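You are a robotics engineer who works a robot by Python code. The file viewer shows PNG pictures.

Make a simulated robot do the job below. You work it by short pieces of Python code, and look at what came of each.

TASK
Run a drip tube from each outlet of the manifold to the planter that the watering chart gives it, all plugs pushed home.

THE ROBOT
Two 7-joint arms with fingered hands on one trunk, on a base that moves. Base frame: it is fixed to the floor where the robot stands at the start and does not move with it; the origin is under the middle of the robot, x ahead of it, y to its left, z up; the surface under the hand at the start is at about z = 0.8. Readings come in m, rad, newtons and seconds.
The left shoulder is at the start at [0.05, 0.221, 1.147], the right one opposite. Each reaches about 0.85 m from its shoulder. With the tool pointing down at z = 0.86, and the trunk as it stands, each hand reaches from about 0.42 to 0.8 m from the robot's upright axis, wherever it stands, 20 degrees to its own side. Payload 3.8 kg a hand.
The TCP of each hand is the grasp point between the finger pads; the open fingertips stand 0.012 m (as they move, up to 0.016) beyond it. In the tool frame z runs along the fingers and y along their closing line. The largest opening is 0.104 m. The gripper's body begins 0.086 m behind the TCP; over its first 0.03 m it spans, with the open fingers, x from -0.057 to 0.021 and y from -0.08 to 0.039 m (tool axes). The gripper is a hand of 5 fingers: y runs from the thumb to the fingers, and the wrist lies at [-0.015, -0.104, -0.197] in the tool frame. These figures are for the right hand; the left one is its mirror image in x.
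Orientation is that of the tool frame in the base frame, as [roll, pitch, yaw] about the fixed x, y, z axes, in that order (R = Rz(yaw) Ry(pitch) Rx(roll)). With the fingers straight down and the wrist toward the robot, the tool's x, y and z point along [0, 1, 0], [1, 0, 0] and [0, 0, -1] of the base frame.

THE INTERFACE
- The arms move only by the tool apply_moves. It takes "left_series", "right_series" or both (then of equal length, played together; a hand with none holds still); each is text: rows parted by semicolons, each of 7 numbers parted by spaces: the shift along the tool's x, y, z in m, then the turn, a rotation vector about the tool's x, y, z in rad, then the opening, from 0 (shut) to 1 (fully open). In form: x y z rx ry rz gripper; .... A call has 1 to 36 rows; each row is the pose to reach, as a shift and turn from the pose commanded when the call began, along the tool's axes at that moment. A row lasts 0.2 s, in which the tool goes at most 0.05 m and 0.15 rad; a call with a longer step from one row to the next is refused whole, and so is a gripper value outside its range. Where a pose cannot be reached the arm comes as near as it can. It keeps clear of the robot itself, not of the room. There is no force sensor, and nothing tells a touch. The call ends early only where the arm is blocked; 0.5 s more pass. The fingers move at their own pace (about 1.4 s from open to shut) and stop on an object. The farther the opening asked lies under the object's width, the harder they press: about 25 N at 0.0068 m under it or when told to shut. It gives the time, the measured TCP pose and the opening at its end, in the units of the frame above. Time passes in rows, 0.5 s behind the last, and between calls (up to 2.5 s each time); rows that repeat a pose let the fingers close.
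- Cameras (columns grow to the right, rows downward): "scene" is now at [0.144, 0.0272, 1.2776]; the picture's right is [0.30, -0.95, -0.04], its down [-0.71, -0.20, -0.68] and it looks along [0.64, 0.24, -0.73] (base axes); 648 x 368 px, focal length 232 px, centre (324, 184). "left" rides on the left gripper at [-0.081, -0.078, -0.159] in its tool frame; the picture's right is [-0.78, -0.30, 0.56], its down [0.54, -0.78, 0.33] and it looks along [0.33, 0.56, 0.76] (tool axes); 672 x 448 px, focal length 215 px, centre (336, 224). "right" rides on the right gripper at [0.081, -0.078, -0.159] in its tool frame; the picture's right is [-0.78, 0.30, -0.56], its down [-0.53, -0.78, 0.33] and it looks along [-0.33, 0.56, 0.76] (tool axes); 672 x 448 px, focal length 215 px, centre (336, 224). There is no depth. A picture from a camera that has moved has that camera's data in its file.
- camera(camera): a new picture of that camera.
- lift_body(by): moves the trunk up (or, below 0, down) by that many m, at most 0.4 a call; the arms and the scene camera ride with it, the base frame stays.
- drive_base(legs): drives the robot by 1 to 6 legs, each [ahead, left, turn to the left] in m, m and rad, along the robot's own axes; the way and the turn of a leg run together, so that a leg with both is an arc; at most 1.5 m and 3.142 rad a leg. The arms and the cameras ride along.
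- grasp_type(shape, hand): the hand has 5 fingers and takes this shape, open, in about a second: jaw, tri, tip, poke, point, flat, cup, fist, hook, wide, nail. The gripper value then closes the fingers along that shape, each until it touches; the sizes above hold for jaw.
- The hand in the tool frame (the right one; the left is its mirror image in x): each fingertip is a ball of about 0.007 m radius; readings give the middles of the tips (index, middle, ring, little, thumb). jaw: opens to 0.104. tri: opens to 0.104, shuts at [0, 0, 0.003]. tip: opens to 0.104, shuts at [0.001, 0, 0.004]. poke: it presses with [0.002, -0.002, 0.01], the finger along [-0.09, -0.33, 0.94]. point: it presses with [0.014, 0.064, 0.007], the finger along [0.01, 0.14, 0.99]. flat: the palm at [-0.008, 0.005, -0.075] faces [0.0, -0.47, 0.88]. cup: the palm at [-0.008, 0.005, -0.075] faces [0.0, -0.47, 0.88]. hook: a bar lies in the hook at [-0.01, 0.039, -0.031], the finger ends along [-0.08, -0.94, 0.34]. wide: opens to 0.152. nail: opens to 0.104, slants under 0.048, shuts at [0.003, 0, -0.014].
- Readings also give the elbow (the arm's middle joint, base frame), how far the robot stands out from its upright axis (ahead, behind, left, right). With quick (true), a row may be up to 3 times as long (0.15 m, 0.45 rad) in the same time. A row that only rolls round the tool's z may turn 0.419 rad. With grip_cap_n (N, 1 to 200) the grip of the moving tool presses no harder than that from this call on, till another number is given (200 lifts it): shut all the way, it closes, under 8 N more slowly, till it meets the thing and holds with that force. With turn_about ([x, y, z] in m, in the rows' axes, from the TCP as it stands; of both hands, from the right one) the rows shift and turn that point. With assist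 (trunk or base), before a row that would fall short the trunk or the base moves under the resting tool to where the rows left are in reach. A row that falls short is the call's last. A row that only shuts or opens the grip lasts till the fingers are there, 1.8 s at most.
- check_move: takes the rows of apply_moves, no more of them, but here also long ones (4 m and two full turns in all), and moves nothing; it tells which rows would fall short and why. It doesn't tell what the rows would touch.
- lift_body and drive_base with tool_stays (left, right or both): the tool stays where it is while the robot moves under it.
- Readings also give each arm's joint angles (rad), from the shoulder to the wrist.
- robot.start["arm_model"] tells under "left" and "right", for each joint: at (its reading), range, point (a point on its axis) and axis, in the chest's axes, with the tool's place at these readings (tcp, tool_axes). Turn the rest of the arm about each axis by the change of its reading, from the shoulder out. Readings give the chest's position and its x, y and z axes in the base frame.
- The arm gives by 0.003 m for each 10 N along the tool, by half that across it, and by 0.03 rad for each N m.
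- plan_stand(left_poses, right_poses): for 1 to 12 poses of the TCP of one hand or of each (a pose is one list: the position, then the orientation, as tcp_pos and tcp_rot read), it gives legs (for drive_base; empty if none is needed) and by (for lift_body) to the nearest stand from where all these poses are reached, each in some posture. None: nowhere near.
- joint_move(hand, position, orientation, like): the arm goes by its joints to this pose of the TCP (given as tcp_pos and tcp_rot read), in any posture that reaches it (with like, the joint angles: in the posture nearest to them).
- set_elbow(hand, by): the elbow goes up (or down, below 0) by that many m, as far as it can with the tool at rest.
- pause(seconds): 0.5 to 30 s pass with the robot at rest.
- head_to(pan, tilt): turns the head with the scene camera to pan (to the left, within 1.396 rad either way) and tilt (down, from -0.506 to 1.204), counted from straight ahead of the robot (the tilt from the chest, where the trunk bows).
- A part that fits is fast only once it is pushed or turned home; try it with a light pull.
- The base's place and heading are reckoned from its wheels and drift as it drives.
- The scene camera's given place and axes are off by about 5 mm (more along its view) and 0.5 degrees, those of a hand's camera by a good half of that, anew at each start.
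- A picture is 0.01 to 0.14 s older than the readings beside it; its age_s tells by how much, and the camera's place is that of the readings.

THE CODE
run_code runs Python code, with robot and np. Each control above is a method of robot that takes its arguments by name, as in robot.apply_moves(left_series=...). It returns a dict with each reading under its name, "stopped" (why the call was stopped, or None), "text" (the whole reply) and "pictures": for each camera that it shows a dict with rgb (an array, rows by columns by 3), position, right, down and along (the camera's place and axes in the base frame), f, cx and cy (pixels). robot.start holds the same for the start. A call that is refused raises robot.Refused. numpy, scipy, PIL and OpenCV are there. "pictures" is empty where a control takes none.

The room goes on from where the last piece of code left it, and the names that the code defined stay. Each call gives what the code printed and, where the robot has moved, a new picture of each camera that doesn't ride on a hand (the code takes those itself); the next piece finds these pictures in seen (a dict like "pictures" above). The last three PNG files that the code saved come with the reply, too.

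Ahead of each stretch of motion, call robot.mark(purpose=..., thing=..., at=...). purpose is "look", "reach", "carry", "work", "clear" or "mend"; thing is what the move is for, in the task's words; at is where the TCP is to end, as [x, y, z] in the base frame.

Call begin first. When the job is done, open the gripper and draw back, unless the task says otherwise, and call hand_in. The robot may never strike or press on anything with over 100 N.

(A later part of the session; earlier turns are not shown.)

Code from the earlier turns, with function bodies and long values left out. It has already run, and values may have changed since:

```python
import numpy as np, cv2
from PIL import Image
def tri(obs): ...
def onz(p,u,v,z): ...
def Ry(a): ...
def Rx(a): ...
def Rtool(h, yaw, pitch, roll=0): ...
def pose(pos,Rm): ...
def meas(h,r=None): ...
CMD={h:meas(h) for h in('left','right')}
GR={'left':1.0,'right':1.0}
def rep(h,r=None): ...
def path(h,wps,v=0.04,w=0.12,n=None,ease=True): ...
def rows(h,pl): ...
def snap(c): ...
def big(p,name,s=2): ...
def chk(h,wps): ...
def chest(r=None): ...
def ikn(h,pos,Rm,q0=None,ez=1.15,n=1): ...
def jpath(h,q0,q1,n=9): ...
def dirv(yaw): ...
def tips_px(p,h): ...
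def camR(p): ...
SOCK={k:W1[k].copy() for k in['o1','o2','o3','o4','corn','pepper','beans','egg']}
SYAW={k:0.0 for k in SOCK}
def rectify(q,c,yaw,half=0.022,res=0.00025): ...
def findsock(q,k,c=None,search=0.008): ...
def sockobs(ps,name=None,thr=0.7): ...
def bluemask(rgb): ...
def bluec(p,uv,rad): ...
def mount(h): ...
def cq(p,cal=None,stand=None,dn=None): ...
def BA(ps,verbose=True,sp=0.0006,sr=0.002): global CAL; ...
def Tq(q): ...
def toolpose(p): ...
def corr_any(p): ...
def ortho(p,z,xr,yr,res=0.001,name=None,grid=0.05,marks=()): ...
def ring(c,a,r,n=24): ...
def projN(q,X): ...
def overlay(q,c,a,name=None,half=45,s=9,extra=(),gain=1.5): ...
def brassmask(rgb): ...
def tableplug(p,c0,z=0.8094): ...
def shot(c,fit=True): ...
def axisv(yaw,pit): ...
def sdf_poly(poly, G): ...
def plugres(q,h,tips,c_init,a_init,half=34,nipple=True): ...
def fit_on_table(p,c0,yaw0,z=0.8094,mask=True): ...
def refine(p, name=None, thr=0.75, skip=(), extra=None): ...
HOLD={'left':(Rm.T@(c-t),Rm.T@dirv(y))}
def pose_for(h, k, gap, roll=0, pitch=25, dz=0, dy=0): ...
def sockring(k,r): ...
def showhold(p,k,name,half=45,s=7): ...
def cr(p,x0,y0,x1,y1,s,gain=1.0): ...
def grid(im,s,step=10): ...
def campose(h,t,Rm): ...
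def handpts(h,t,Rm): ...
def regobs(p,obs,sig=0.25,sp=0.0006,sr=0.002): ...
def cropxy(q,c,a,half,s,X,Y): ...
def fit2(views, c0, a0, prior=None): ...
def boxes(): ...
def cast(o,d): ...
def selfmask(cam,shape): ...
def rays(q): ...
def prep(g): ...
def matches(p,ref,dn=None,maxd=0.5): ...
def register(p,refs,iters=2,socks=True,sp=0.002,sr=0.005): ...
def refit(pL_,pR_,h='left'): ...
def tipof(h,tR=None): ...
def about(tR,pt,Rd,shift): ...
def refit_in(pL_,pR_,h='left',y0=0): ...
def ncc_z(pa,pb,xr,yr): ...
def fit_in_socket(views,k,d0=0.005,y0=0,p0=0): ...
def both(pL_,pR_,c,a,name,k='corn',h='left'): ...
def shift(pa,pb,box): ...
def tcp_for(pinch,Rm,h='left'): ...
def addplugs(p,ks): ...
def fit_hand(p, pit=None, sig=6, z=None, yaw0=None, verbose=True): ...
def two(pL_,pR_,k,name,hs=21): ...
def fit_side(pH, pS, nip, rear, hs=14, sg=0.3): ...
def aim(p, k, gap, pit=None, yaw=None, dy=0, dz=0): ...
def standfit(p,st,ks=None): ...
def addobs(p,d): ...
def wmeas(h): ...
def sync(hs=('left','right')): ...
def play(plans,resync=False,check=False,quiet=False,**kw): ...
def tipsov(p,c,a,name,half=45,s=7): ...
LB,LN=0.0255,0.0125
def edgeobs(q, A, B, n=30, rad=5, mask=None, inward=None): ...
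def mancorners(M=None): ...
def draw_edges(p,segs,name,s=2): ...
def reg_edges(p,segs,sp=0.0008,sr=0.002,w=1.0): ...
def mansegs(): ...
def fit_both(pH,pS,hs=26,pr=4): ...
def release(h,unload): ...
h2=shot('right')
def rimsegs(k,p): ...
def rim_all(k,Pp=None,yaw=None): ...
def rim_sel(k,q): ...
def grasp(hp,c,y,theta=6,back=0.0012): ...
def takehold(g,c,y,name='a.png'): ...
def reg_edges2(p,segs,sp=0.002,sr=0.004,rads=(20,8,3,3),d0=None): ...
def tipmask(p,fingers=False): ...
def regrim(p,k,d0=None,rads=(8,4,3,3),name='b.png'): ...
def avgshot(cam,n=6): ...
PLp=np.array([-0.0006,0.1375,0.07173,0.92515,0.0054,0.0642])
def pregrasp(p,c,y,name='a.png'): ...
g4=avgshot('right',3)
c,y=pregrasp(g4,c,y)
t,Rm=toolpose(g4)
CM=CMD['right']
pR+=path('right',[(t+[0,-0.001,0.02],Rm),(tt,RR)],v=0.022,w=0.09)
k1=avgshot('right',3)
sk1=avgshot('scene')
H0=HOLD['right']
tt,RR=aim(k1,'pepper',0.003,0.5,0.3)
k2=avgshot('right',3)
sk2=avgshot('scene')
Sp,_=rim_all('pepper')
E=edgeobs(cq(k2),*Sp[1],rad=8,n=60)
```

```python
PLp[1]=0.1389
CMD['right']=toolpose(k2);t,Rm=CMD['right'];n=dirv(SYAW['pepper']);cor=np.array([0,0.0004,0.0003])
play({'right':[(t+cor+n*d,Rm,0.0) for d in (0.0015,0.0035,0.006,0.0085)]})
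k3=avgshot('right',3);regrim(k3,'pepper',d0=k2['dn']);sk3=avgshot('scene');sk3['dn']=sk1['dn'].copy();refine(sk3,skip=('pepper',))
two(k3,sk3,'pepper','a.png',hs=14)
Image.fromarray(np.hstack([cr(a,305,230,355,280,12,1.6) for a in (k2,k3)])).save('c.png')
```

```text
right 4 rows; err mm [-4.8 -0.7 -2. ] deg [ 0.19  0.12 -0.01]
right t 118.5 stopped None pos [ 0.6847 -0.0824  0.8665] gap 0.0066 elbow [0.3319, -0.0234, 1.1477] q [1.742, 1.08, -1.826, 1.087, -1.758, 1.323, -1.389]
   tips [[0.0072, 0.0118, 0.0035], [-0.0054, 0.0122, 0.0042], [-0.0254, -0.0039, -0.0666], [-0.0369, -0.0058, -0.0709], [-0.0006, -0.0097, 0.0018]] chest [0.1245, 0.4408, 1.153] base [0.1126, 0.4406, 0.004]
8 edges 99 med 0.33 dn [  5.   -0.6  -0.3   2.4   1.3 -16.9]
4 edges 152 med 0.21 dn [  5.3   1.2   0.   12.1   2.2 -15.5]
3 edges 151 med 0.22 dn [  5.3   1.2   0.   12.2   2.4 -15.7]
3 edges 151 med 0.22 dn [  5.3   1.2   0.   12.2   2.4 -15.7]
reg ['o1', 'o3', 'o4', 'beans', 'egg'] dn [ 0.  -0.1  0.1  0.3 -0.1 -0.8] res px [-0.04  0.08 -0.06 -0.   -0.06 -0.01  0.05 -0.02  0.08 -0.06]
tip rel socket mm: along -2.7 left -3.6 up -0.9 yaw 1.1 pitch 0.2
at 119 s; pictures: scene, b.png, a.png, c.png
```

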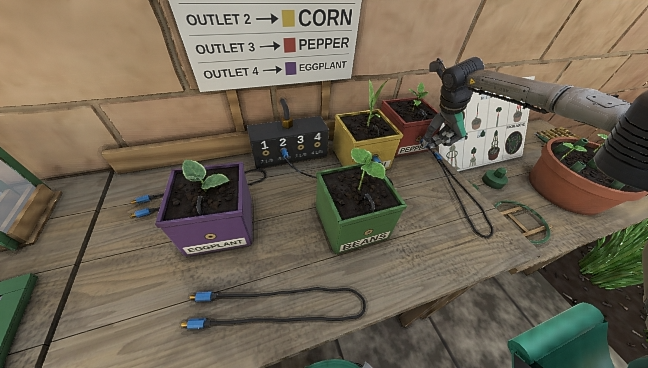

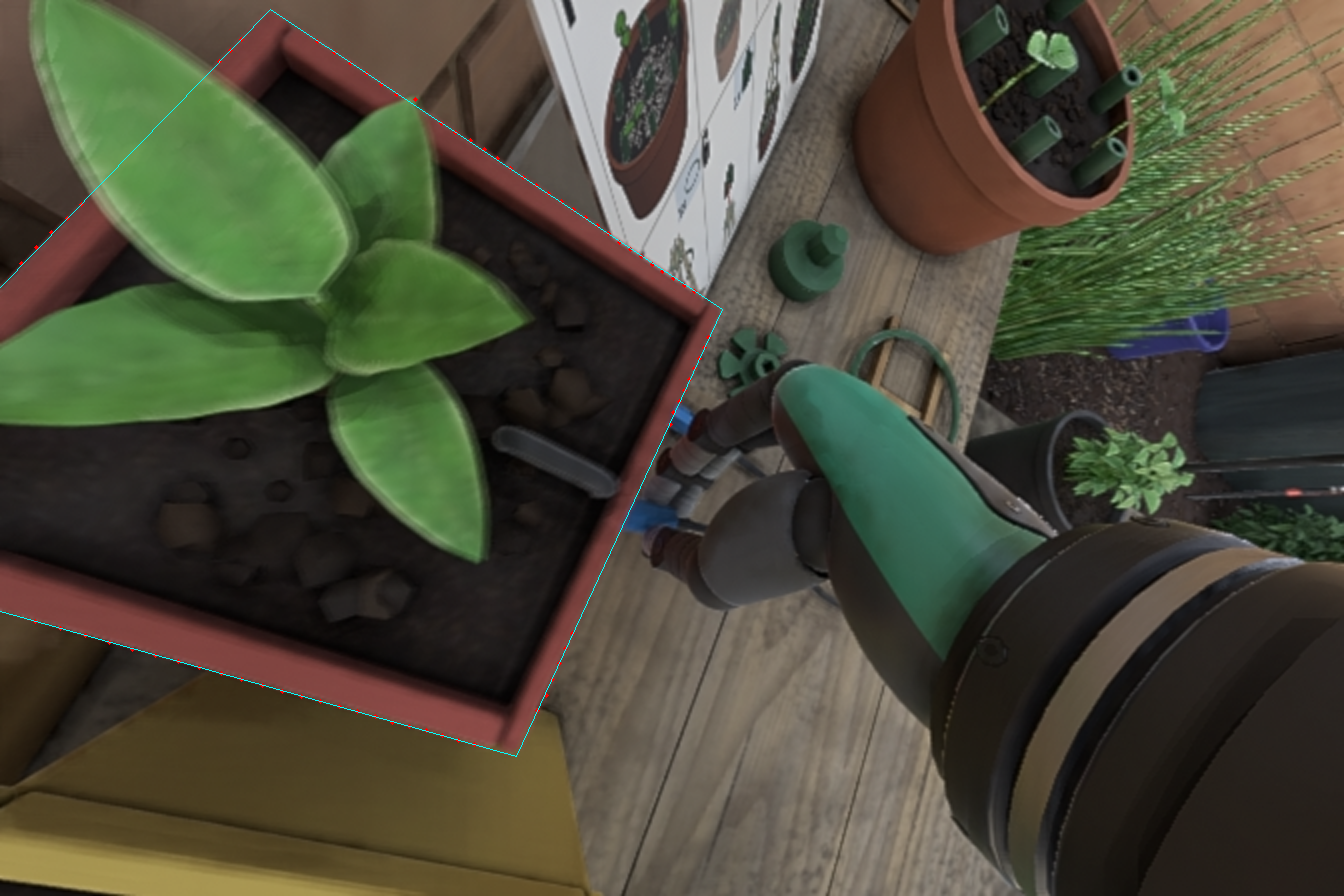

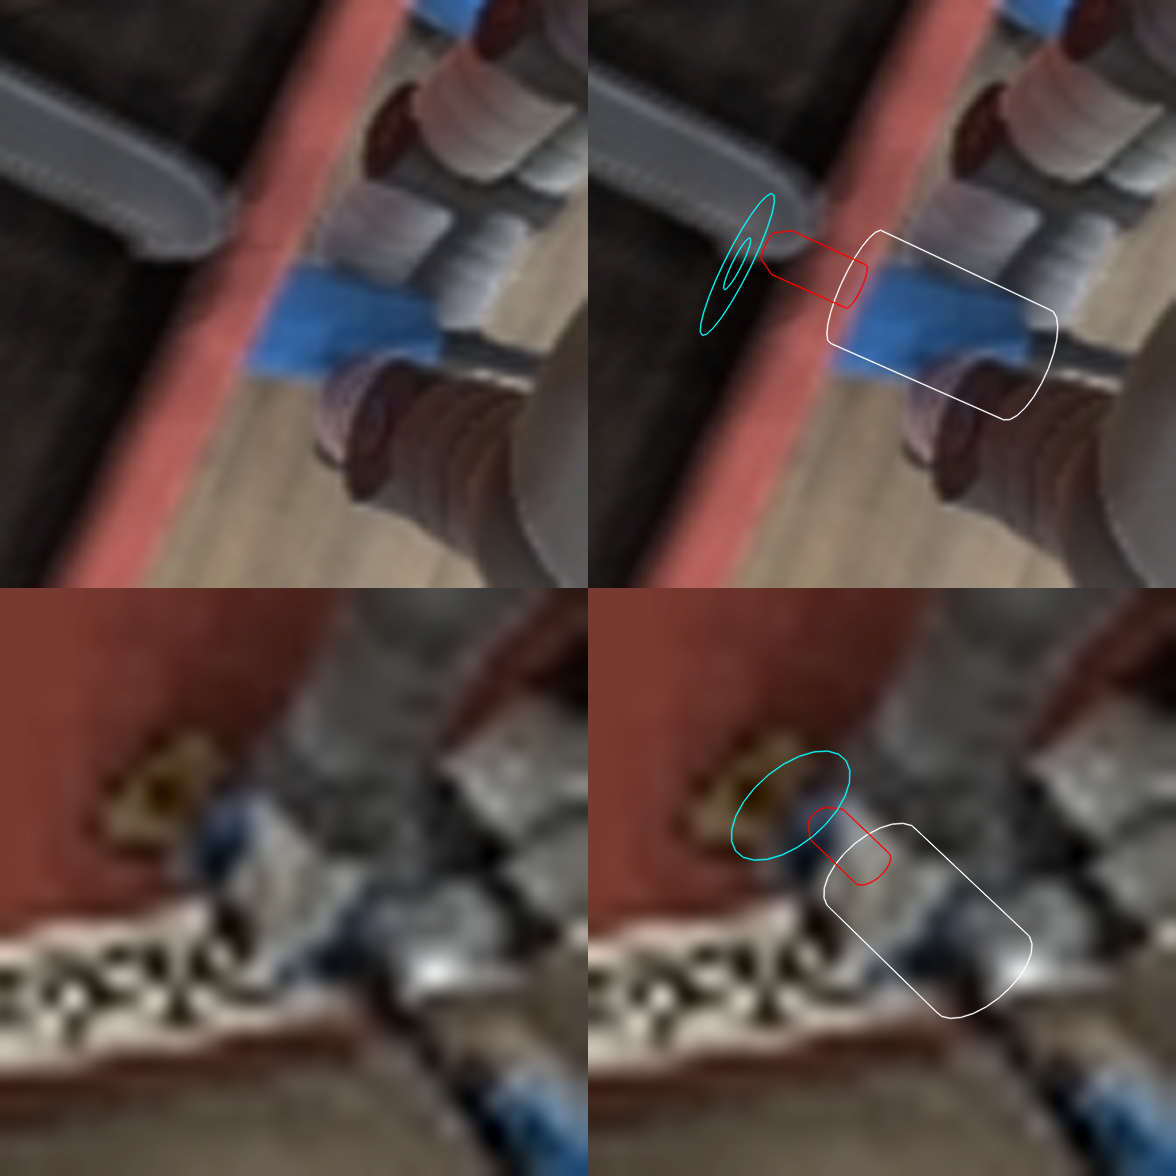

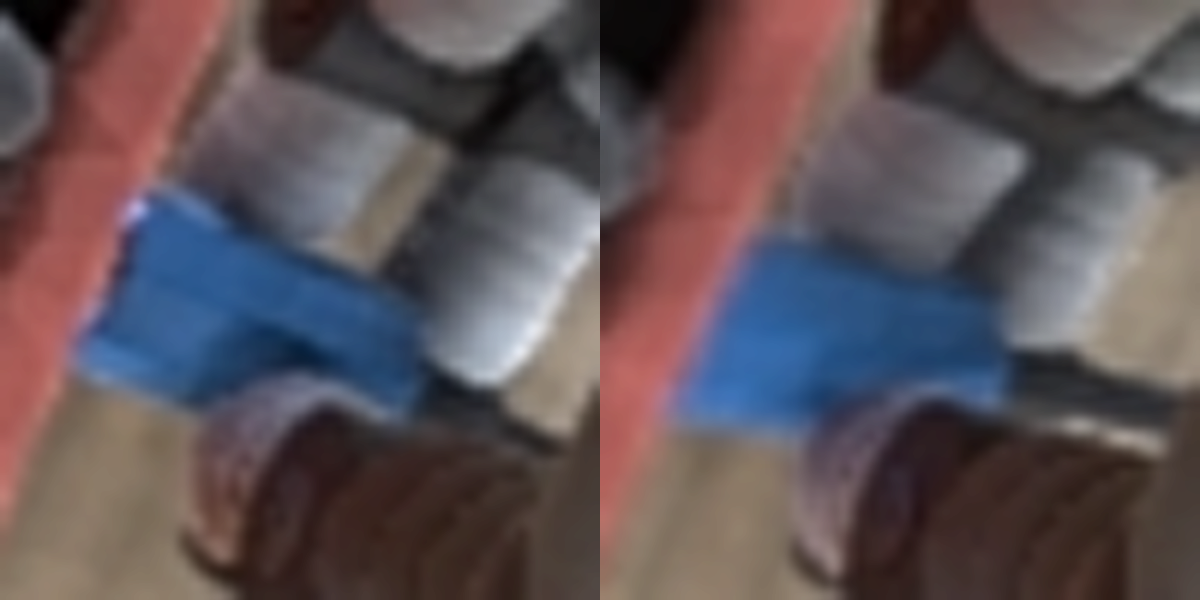

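```python
k3=avgshot('right',3);regrim(k3,'pepper',d0=k2['dn']+np.array([5,0,1,5,0,-10])*1e-3);sk3=avgshot('scene');sk3['dn']=sk1['dn'].copy();refine(sk3,skip=('pepper',))
print(k3['st']['right_fingertips'],k3['st']['right_finger_gap'],k3['st']['right_tcp_pos'])
two(k3,sk3,'pepper','a.png',hs=14)
Image.fromarray(np.hstack([cr(a,305,230,355,280,12,1.6) for a in (k2,k3)])).save('c.png')
```

```text
8 edges 158 med 0.20 dn [  5.    2.    0.9  13.7   2.4 -20.1]
4 edges 155 med 0.21 dn [  5.    2.    0.9  13.8   2.2 -20.6]
3 edges 155 med 0.22 dn [  5.    2.    0.9  13.7   2.2 -20.7]
3 edges 155 med 0.22 dn [  5.    2.    0.9  13.7   2.2 -20.7]
reg ['o1', 'o3', 'o4', 'beans', 'egg'] dn [ 0.  -0.1  0.1  0.3 -0.1 -0.8] res px [-0.04  0.08 -0.06 -0.   -0.06 -0.01  0.05 -0.02  0.08 -0.06]
[[0.0072, 0.0118, 0.0035], [-0.0054, 0.0122, 0.0042], [-0.0254, -0.0039, -0.0666], [-0.0369, -0.0058, -0.0709], [-0.0006, -0.0097, 0.0018]] 0.0066 [0.6847, -0.0824, 0.8665]
tip rel socket mm: along -2.9 left -4.5 up -0.1 yaw 1.5 pitch 0.2
at 119 s; pictures: b.png, a.png, c.png
```

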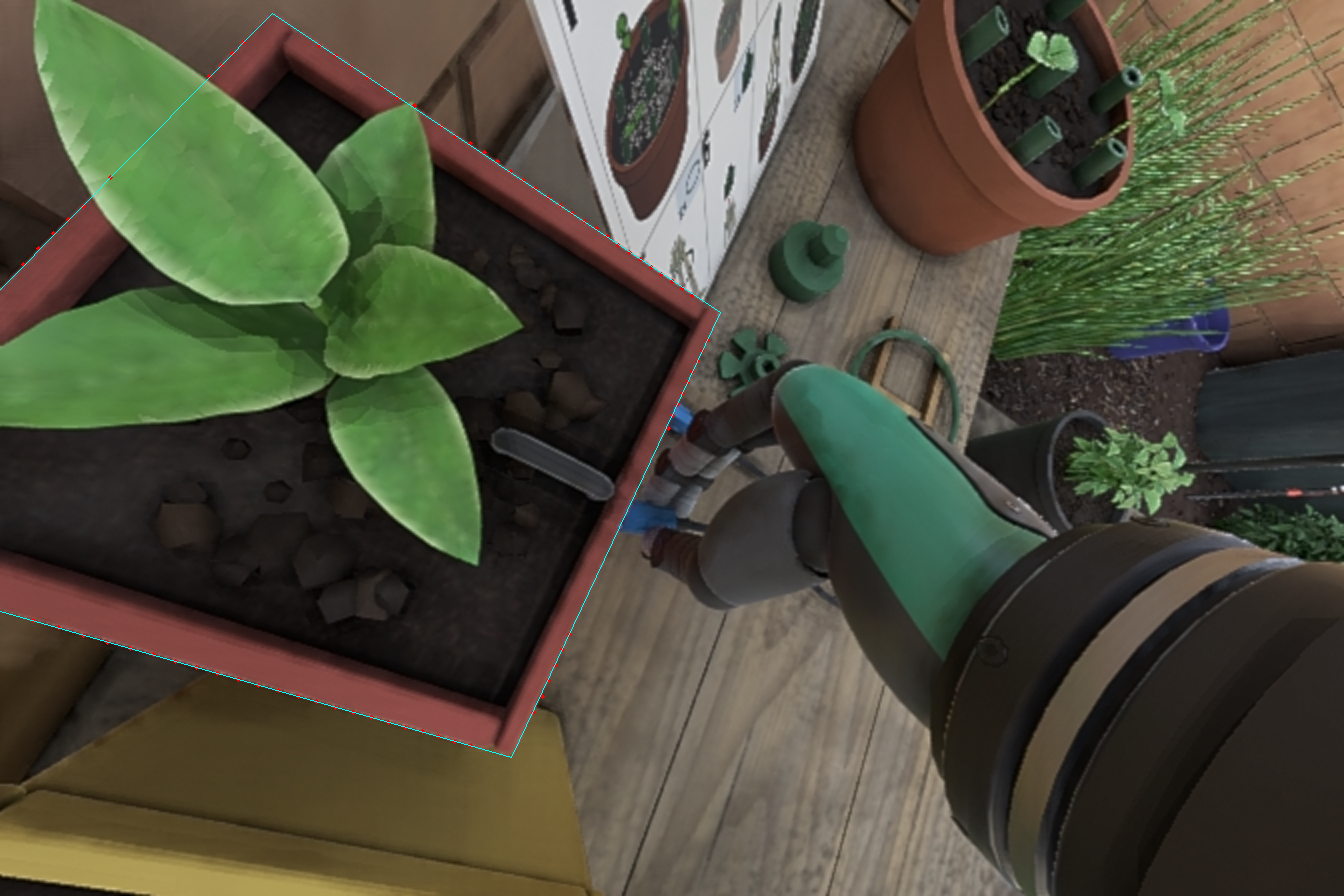

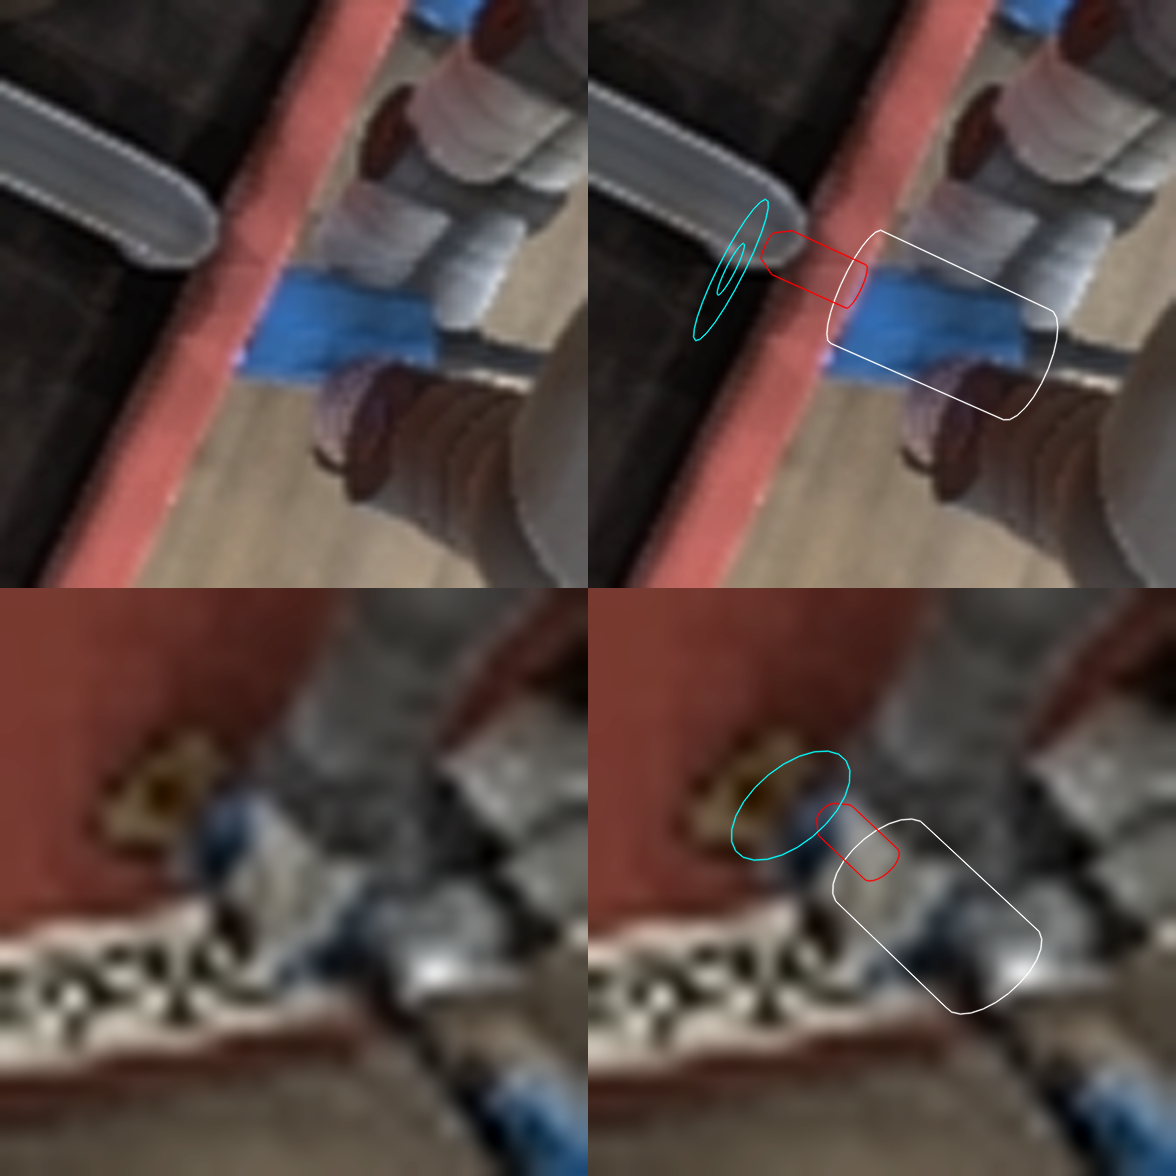

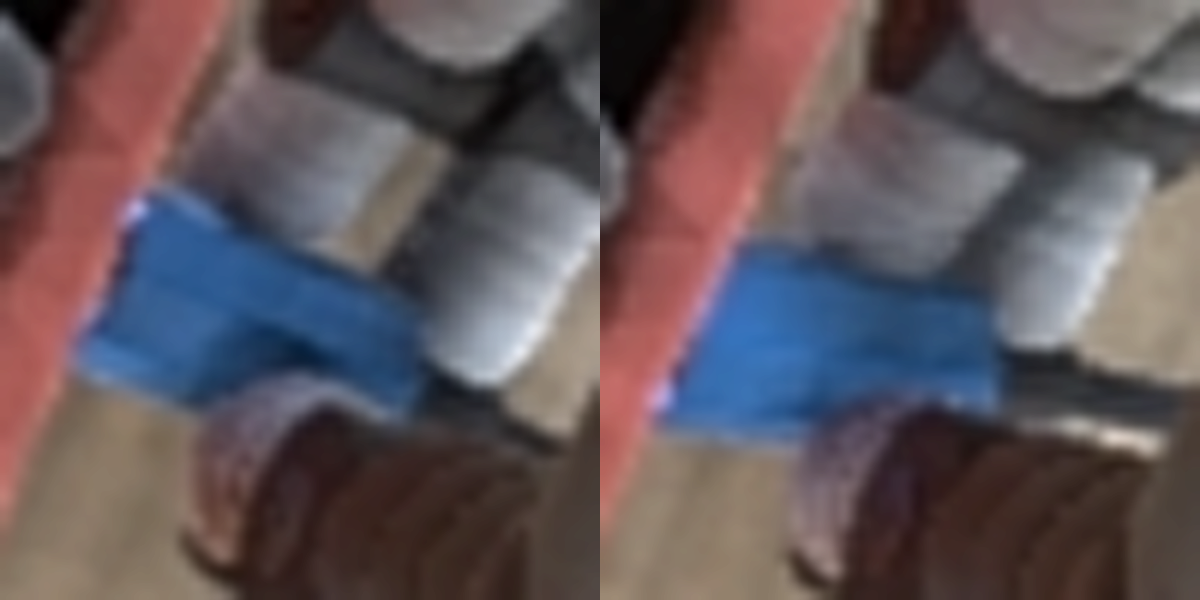

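```python
def rimmask(p,k,n=14):
    # balls that cover the front rim and what lies behind it in the picture
    S_,_=rim_all(k);A,B=S_[3];nn=dirv(SYAW[k]);out=[]
    for s in np.linspace(0.3,0.7,40):
        for d,r in((0.0022,0.0030),(0.007,0.004),(0.013,0.005)): out.append((A+(B-A)*s+nn*d,r))
    return out
def fit_part(p,k,c0,a0,sig=3,sd=0.0003):
    q=cq(p);d=c0-q['position'];d/=np.linalg.norm(d);p0=np.degrees(np.arcsin(a0[2]))
    return fit2([(q,'right',tipmask(p)+rimmask(p,k),34,False)],c0,a0,prior=lambda x:np.array([(x[4]-p0)/sig*1.5,((x[:3]-c0)@d)/sd]))
def relsock(c,a,k):
    n=dirv(SYAW[k]);d=c+a*(LB/2+LN)-SOCK[k];print('tip rel socket mm: along %.1f left %.1f up %.1f'%(d@n*1000,d@np.cross([0,0,1],n)*1000,d[2]*1000),'yaw %.1f pitch %.1f'%(np.degrees(np.arctan2(a[1],a[0]))-SYAW[k],np.degrees(np.arcsin(a[2]))))
out=[]
for p,yw in((k2,0),(k3,18)):
    t,Rm=toolpose(p);c0=t+Rm@HOLD['right'][0];cc,aa,cost=fit_part(p,'pepper',c0+dirv(90)*yw*0.0001,axisv(yw,0));relsock(cc,aa,'pepper');print(cost,Rm.T@(cc-t))
    out.append(overlay(cq(p),cc,aa,half=42,s=7,extra=[(sockring('pepper',0.0096),(0,255,255)),(sockring('pepper',0.0035),(0,255,255))]))
Image.fromarray(np.vstack(out)).save('a.png')
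Image.fromarray(np.hstack([cr(a,408,126,440,158,18,2.0) for a in (sk1,sk2,sk3)])).save('b.png')
```

```text
tip rel socket mm: along -1.8 left -1.7 up -0.6 yaw -2.1 pitch -0.0
14.005215857436948 [0.00621141 0.00116035 0.00571927]
tip rel socket mm: along -0.3 left 1.5 up -1.2 yaw 9.3 pitch 0.0
11.045854182284486 [ 0.00703111 -0.0012868   0.00713539]
at 119 s; pictures: a.png, b.png
```

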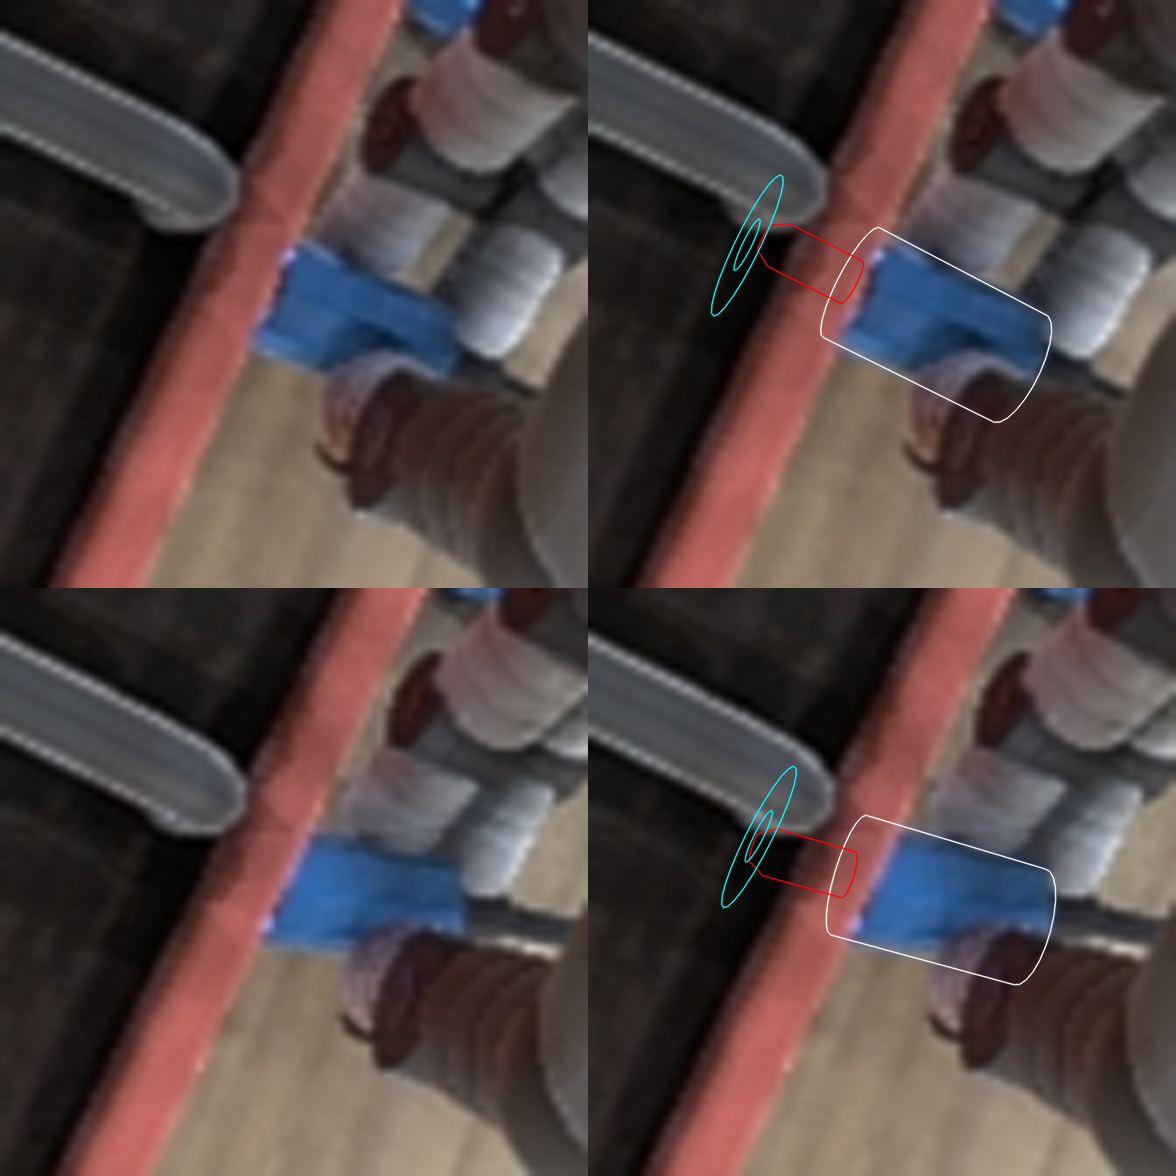

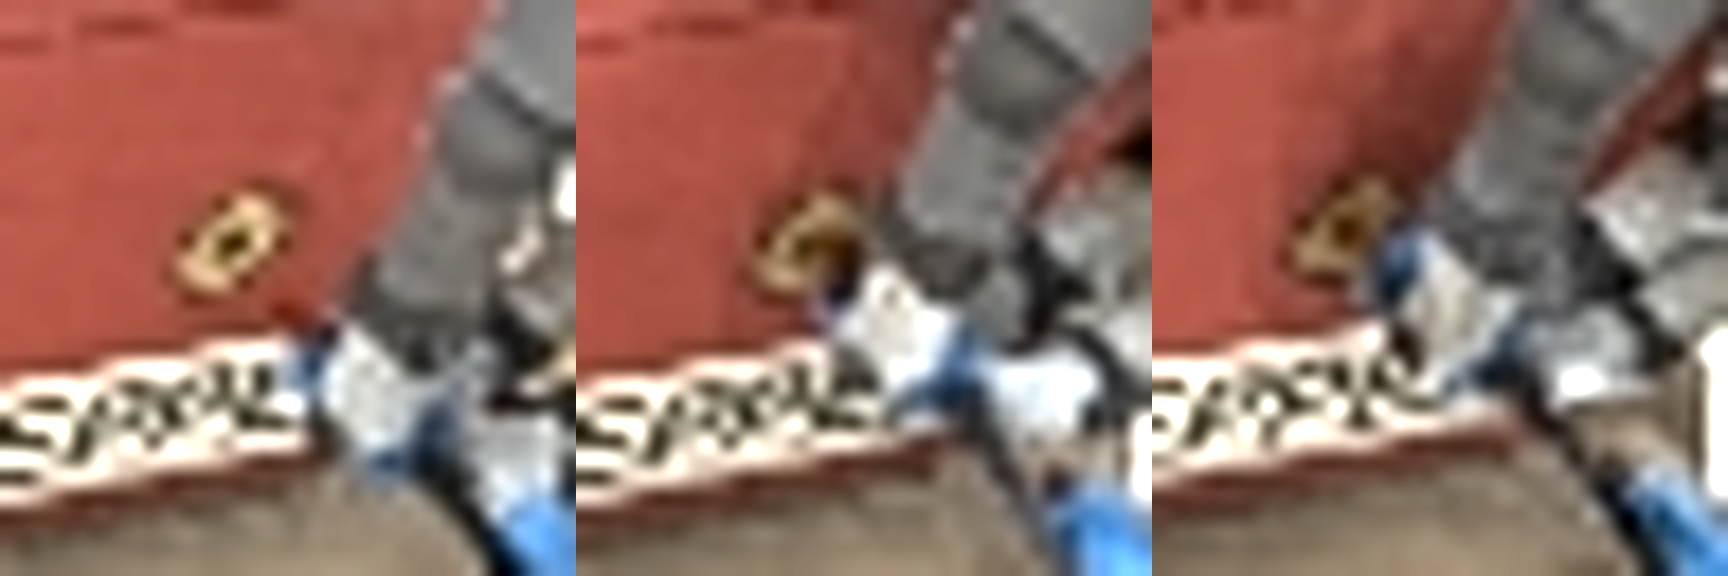

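```python
t,Rm=CMD['right'];Rg=Rtool('right',-4,6);lay=np.array([0.598,-0.018,0.8155])
robot.mark(purpose='mend',thing='plug of the pepper tube, laid down for a new grip',at=lay.round(3).tolist())
pR=path('right',[(t+[-0.025,0.004,-0.002],Rm),(lay+[0.008,-0.01,0.016],Rg),(lay,Rg)],v=0.022,w=0.1)
play({'right':pR},check=True)
h7=avgshot('right',3);h7['dn']=g4['dn'].copy();big(h7,'a.png')
```

```text
right 8 rows; err mm [ 1.3  0.2 -0.1] deg [ 0.36 -0.27 -0.22]
right t 120.9 stopped None pos [ 0.6021 -0.0126  0.8154] gap 0.0043 elbow [0.3009, -0.0409, 1.1426] q [1.803, 1.199, -2.053, 1.742, -2.175, 1.513, -0.775]
   tips [[0.0092, 0.009, 0.004], [-0.0084, 0.0118, 0.0044], [-0.0254, -0.0039, -0.0666], [-0.0369, -0.0058, -0.0709], [-0.0011, -0.0094, 0.0038]] chest [0.1257, 0.4421, 1.1482] base [0.1126, 0.4406, 0.006]
at 121 s; pictures: scene, a.png
```

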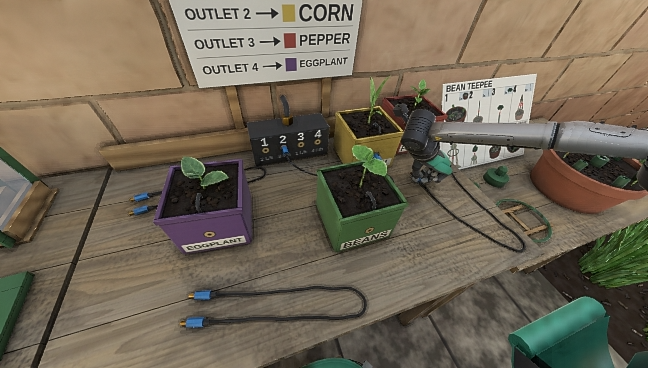

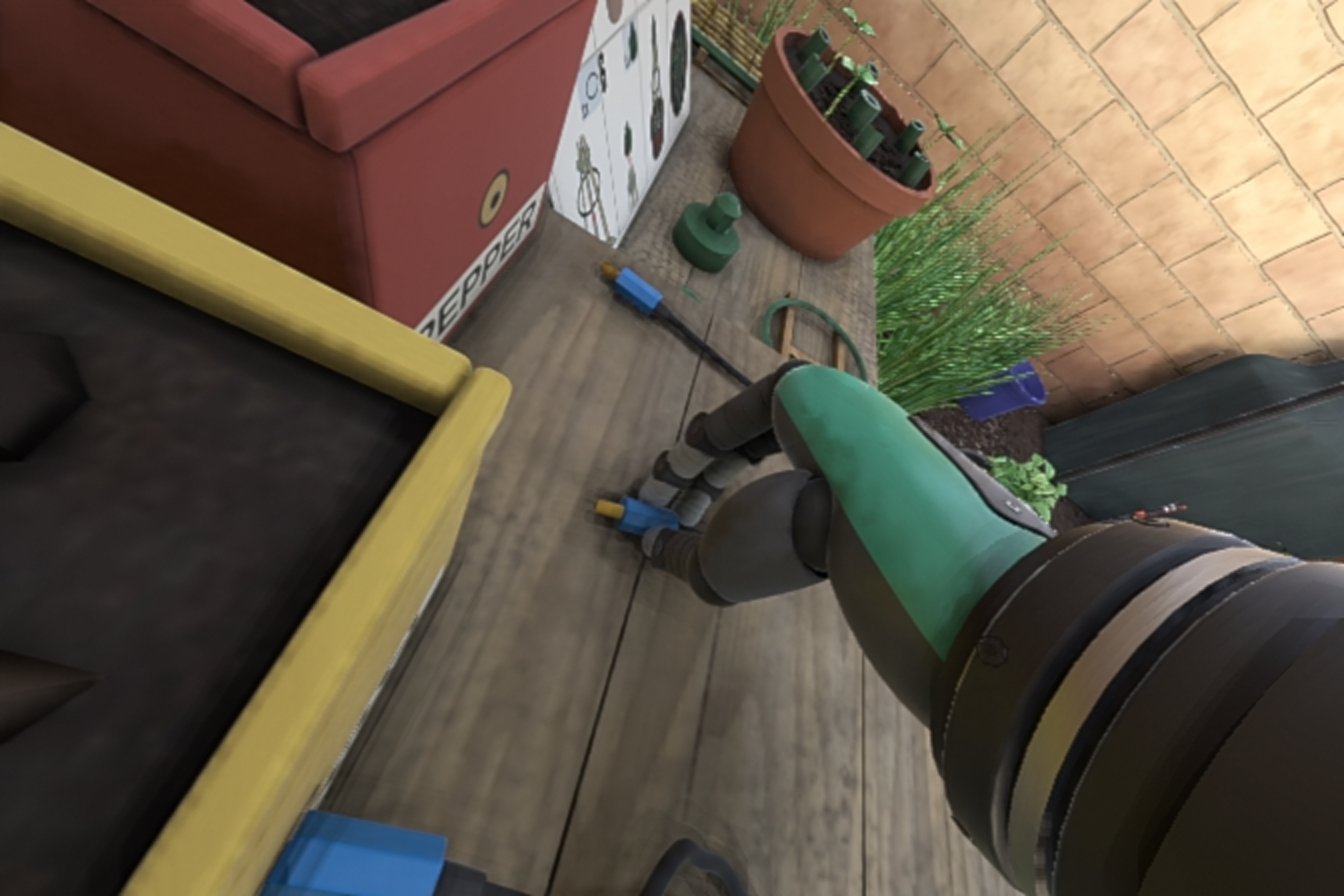

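```python
h7=avgshot('right',3);h7['dn']=g4['dn'].copy();q=cq(h7);print('cam',q['position'],toolpose(h7)[0])
c2,y2,d=tableplug(h7,onz(q,637/2,290/2,0.8082),z=0.8082);c2,y2,cost=fit_on_table(h7,c2,y2,z=0.8082,mask=False);print(c2,y2,cost)
o=findsock(q,'pepper',search=0.015);print('ring',o[0],o[1],onz(q,*o[0],0.8636))
print('pepper foot',[onz(q,u/2,v/2,0.801).round(4) for u,v in[(450,337),(500,275),(540,222)]])
print('pepper rim inner',[onz(q,u/2,v/2,0.9251).round(4) for u,v in[(320,57),(400,23),(445,3),(252,6),(290,32)]])
print('corn foot',[onz(q,u/2,v/2,0.801).round(4) for u,v in[(448,572),(400,660),(340,770)]])
print('corn rim inner',[onz(q,u/2,v/2,0.9251).round(4) for u,v in[(437,420),(300,632),(125,890)]],'outer right',[onz(q,u/2,v/2,0.9251).round(4) for u,v in[(5,125),(460,355)]])
print('corn plug',[onz(q,u/2,v/2,0.8636).round(4) for u,v in[(310,811),(446,837)]],[onz(q,u/2,v/2,0.860).round(4) for u,v in[(310,811),(446,837)]],SOCK['corn'])
Image.fromarray(cr(h7,110,370,270,448,8,1.4)).save('a.png')
```

```text
cam [0.66832311 0.05791261 0.98257009] [ 0.60052651 -0.01691535  0.8155071 ]
[ 0.65234987 -0.14454154  0.8082    ] -7.641272515527723 17.443142525095745
ring [249.07530029  99.89016295] 0.7161513566970825 [ 0.71627627 -0.08265129  0.8636    ]
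pepper foot [array([ 0.7193, -0.0614,  0.801 ]), array([ 0.7182, -0.1089,  0.801 ]), array([ 0.7181, -0.1595,  0.801 ])]
pepper rim inner [array([ 0.7241, -0.0164,  0.9251]), array([ 0.7233, -0.0373,  0.9251]), array([ 0.7228, -0.0527,  0.9251]), array([ 0.7347, -0.0178,  0.9251]), array([ 0.7292, -0.0176,  0.9251])]
corn foot [array([0.6728, 0.0309, 0.801 ]), array([0.6731, 0.061 , 0.801 ]), array([0.6734, 0.091 , 0.801 ])]
corn rim inner [array([0.6798, 0.0326, 0.9251]), array([0.6793, 0.0589, 0.9251]), array([0.6794, 0.0775, 0.9251])] outer right [array([0.7317, 0.022 , 0.9251]), array([0.6821, 0.0221, 0.9251])]
corn plug [array([0.6729, 0.086 , 0.8636]), array([0.6479, 0.0863, 0.8636])] [array([0.673 , 0.0869, 0.86  ]), array([0.6473, 0.0872, 0.86  ])] [0.67328674 0.09420459 0.8636538 ]
at 121 s; pictures: a.png
```

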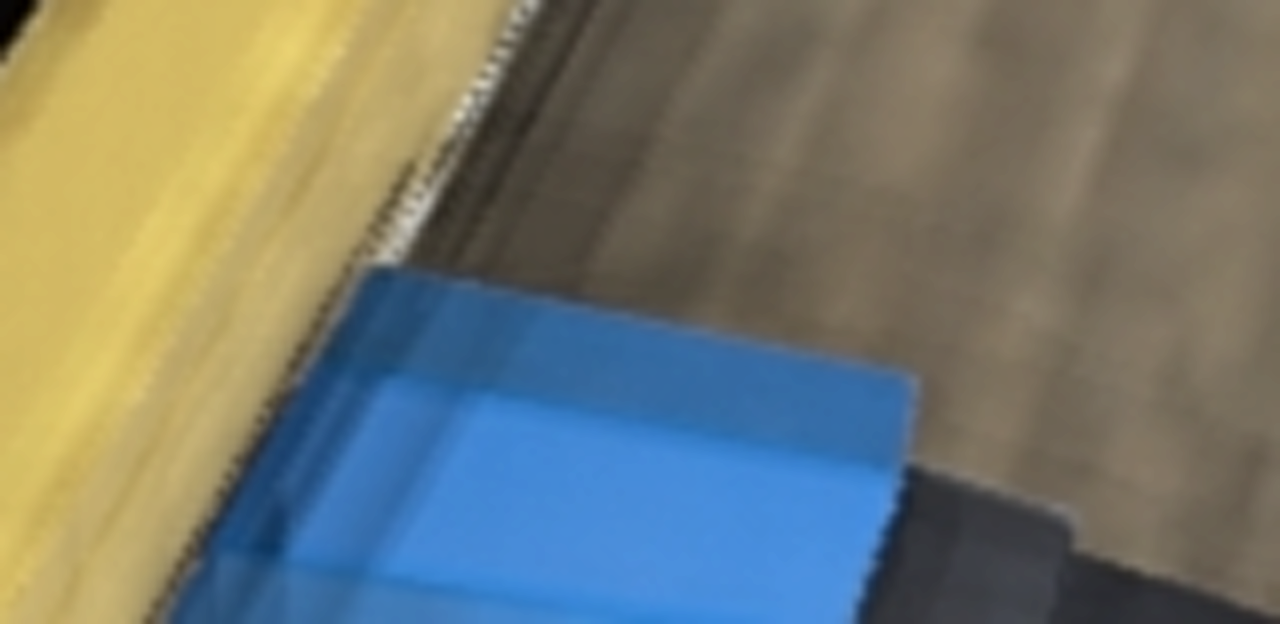

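```python
print(tri([(cq(k1),412/2,493/2),(cq(k2),487/2,547/2),(cq(h2),415/2,224/2)]))
print(tri([(cq(k1),437/2,211/2),(cq(k2),528/2,303/2)]))
print(tri([(cq(k1),255/2,330/2),(cq(k2),335/2,402/2),(cq(h2),180/2,12/2)]))
SOCK['pepper']=np.array([0.7172,-0.0826,0.8636]);SYAW['pepper']=-1.2
Rg=Rtool('right',y2,6);print(c2+Rg@np.array([0.081,-0.078,-0.159]))
Image.fromarray(cr(sk2,405,45,475,115,12,1.3)).save('a.png')
```

```text
(array([ 0.74243953, -0.06099853,  0.96008677]), [array([-0. ,  0.6]), array([-0.3, -0.5]), array([0.5, 0. ])])
(array([ 0.75271238, -0.09627146,  0.9911125 ]), [array([ 0.5, -0.6]), array([-0.5,  0.5])])
(array([ 0.77784438, -0.07430086,  0.95775002]), [array([-1.1,  0.1]), array([ 0.2, -0.2]), array([1.2, 0.7])])
[ 0.72609005 -0.0757358   0.97479579]
at 121 s; pictures: a.png
```

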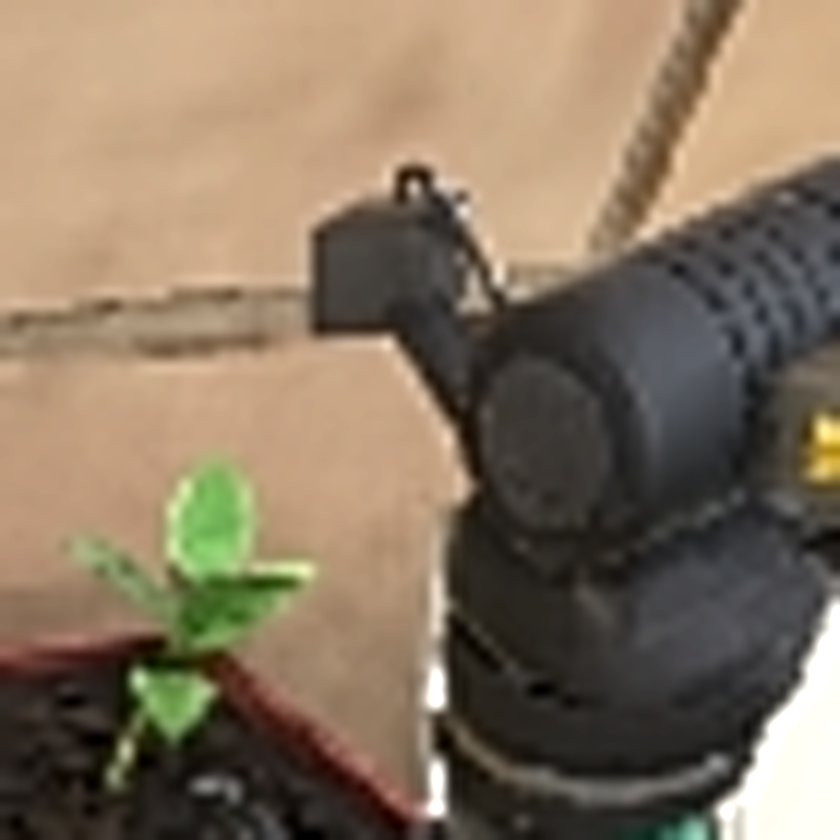

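```python
CMD['right']=toolpose(h7);t,Rm=CMD['right'];Rg=Rtool('right',-5.5,6)
pin=c2-0.002*dirv(y2);pin[2]=0.8145
robot.mark(purpose='reach',thing='other plug of the pepper tube',at=pin.round(3).tolist())
pR=[(t,Rm,0.28)];GR['right']=0.28
pR+=path('right',[(t+[0.002,-0.008,0.028],Rm),(pin+[-0.006,0.008,0.03],Rg),(pin+[-0.001,0,0.012],Rg),(pin,Rg)],v=0.026)
play({'right':pR},check=True)
h8=avgshot('right',3);h8['dn']=g4['dn'].copy();draw_edges(h8,rim_all('pepper')[0],'b.png')
c,y=pregrasp(h8,c2,y2)
```

```text
right 10 rows; err mm [-1.3 -2.5 -0.9] deg [ 0.07  0.32 -0.02]
right t 124.4 stopped None pos [ 0.6518 -0.1416  0.8136] gap 0.0288 elbow [0.3245, -0.0218, 1.134] q [1.702, 1.103, -2.0, 1.197, -2.093, 1.272, -1.124]
   tips [[0.0088, 0.0223, 0.0036], [-0.0086, 0.022, 0.0037], [-0.0251, -0.0073, -0.0556], [-0.0362, -0.0078, -0.0627], [0.0, -0.0224, 0.0028]] chest [0.1231, 0.4415, 1.1538] base [0.1126, 0.4406, 0.006]
tcp [ 0.6491 -0.146   0.8141] read [0.6518, -0.1416, 0.8136] plug [ 0.6502 -0.1464  0.8082] -8.6 19.5 rel (fwd,left) 1.2 -0.2 tool yaw -5.6 tips z [np.float64(0.8115), np.float64(0.8096), np.float64(0.8113)]
crop origin [276 211]
at 124 s; pictures: scene, b.png, a.png
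```

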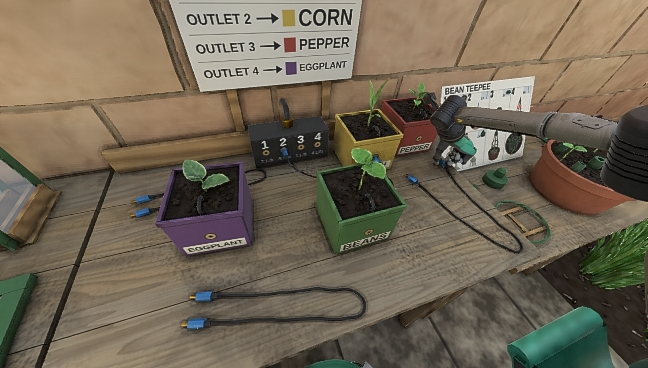

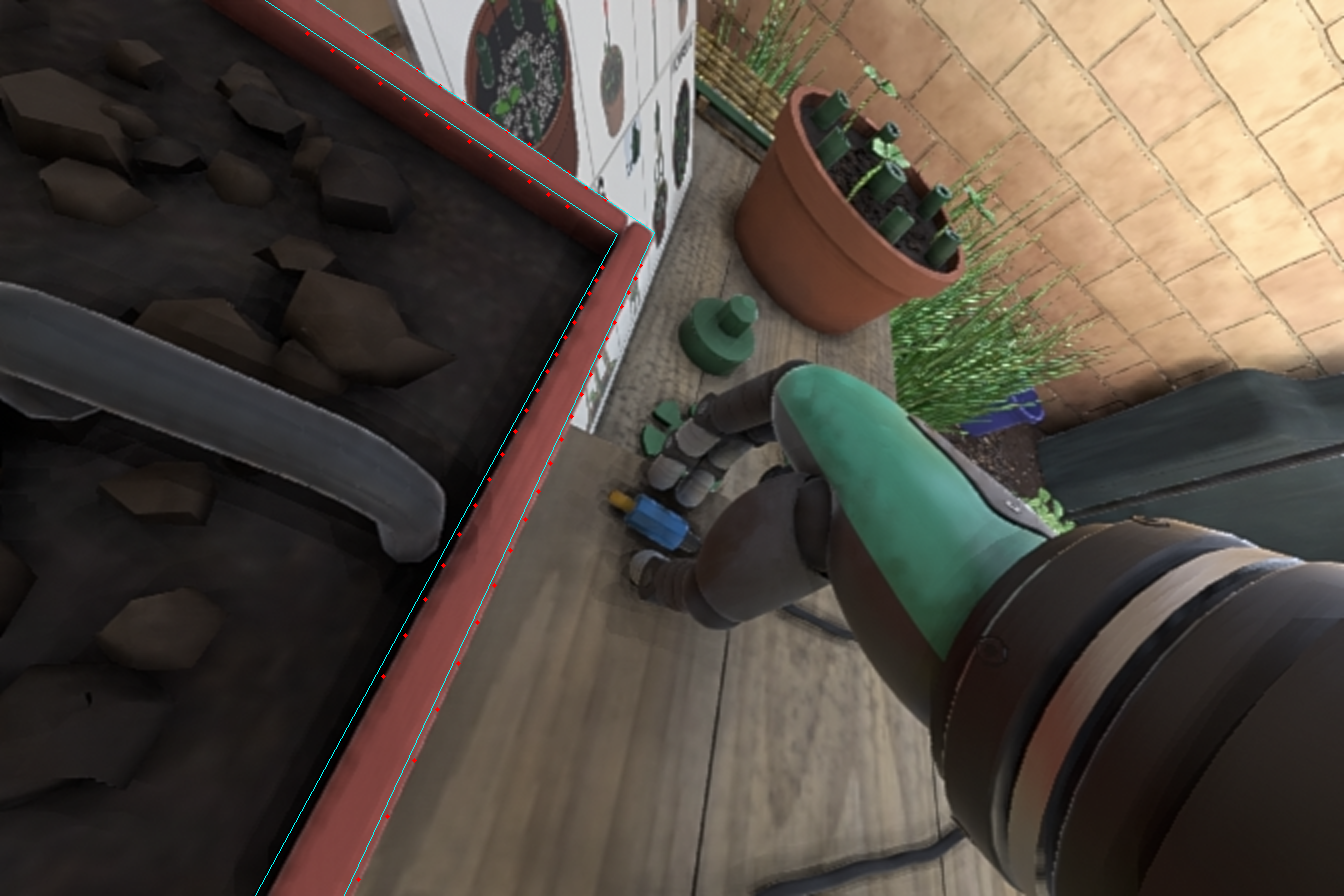

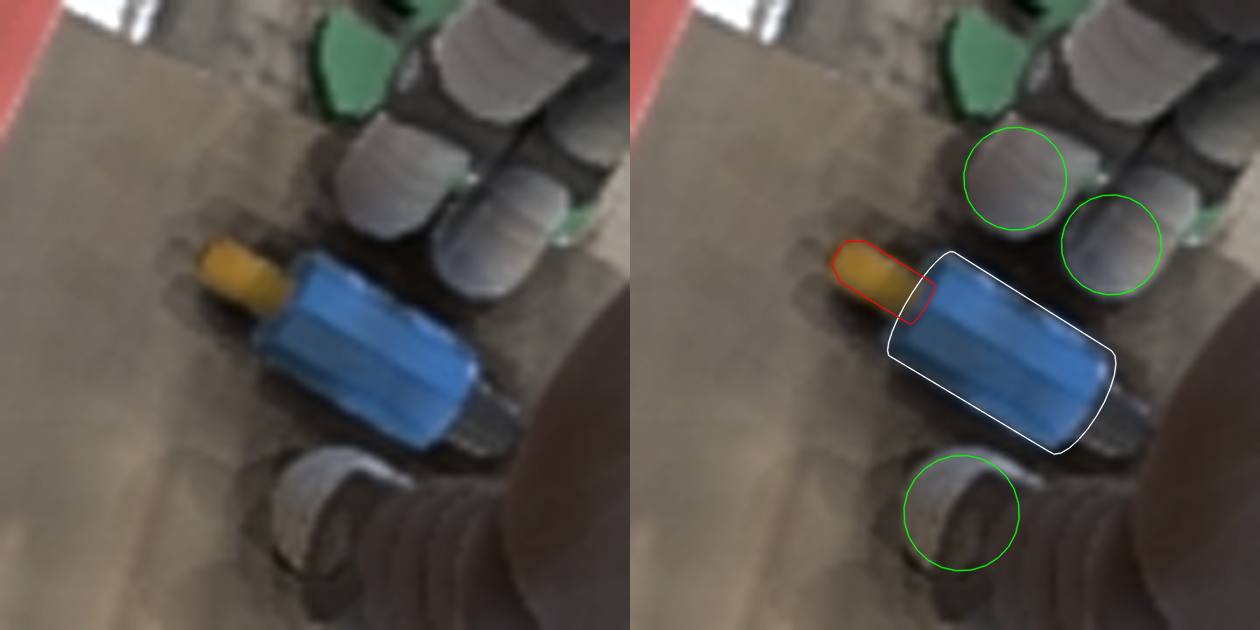

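```python
CMD['right']=toolpose(h8);t,Rm=CMD['right'];Rg=Rtool('right',-7.5,5.5,-2.5)
pin=c-0.0010*dirv(y);pin[2]=t[2]-0.0034
play({'right':[(pin+[0,0,0.0015],Rg,0.21),(pin+[0,0,0.0003],Rg,0.18),(pin,Rg,0.0)]})
g5=avgshot('right',3);g5['dn']=h8['dn'].copy();draw_edges(g5,rim_all('pepper')[0],'b.png')
c,y=pregrasp(g5,c,y)
```

```text
right 3 rows; err mm [-1.4  1.1  0.6] deg [ 0.23 -0.09  0.1 ]
right t 125.6 stopped None pos [ 0.6506 -0.1399  0.8113] gap 0.0171 elbow [0.3296, -0.0216, 1.1313] q [1.693, 1.077, -2.009, 1.19, -2.117, 1.306, -1.072]
   tips [[0.008, 0.0139, 0.003], [-0.0073, 0.0131, 0.002], [-0.0249, -0.0072, -0.0622], [-0.036, -0.0074, -0.0681], [0.0011, -0.0085, 0.0001]] chest [0.1232, 0.4415, 1.1538] base [0.1126, 0.4406, 0.006]
tcp [ 0.6494 -0.1438  0.8102] read [0.6506, -0.1399, 0.8113] plug [ 0.6509 -0.1456  0.8082] -11.3 20.2 rel (fwd,left) 1.9 -1.5 tool yaw -7.1 tips z [np.float64(0.8086), np.float64(0.8081), np.float64(0.8099)]
crop origin [278 209]
at 126 s; pictures: scene, b.png, a.png
```

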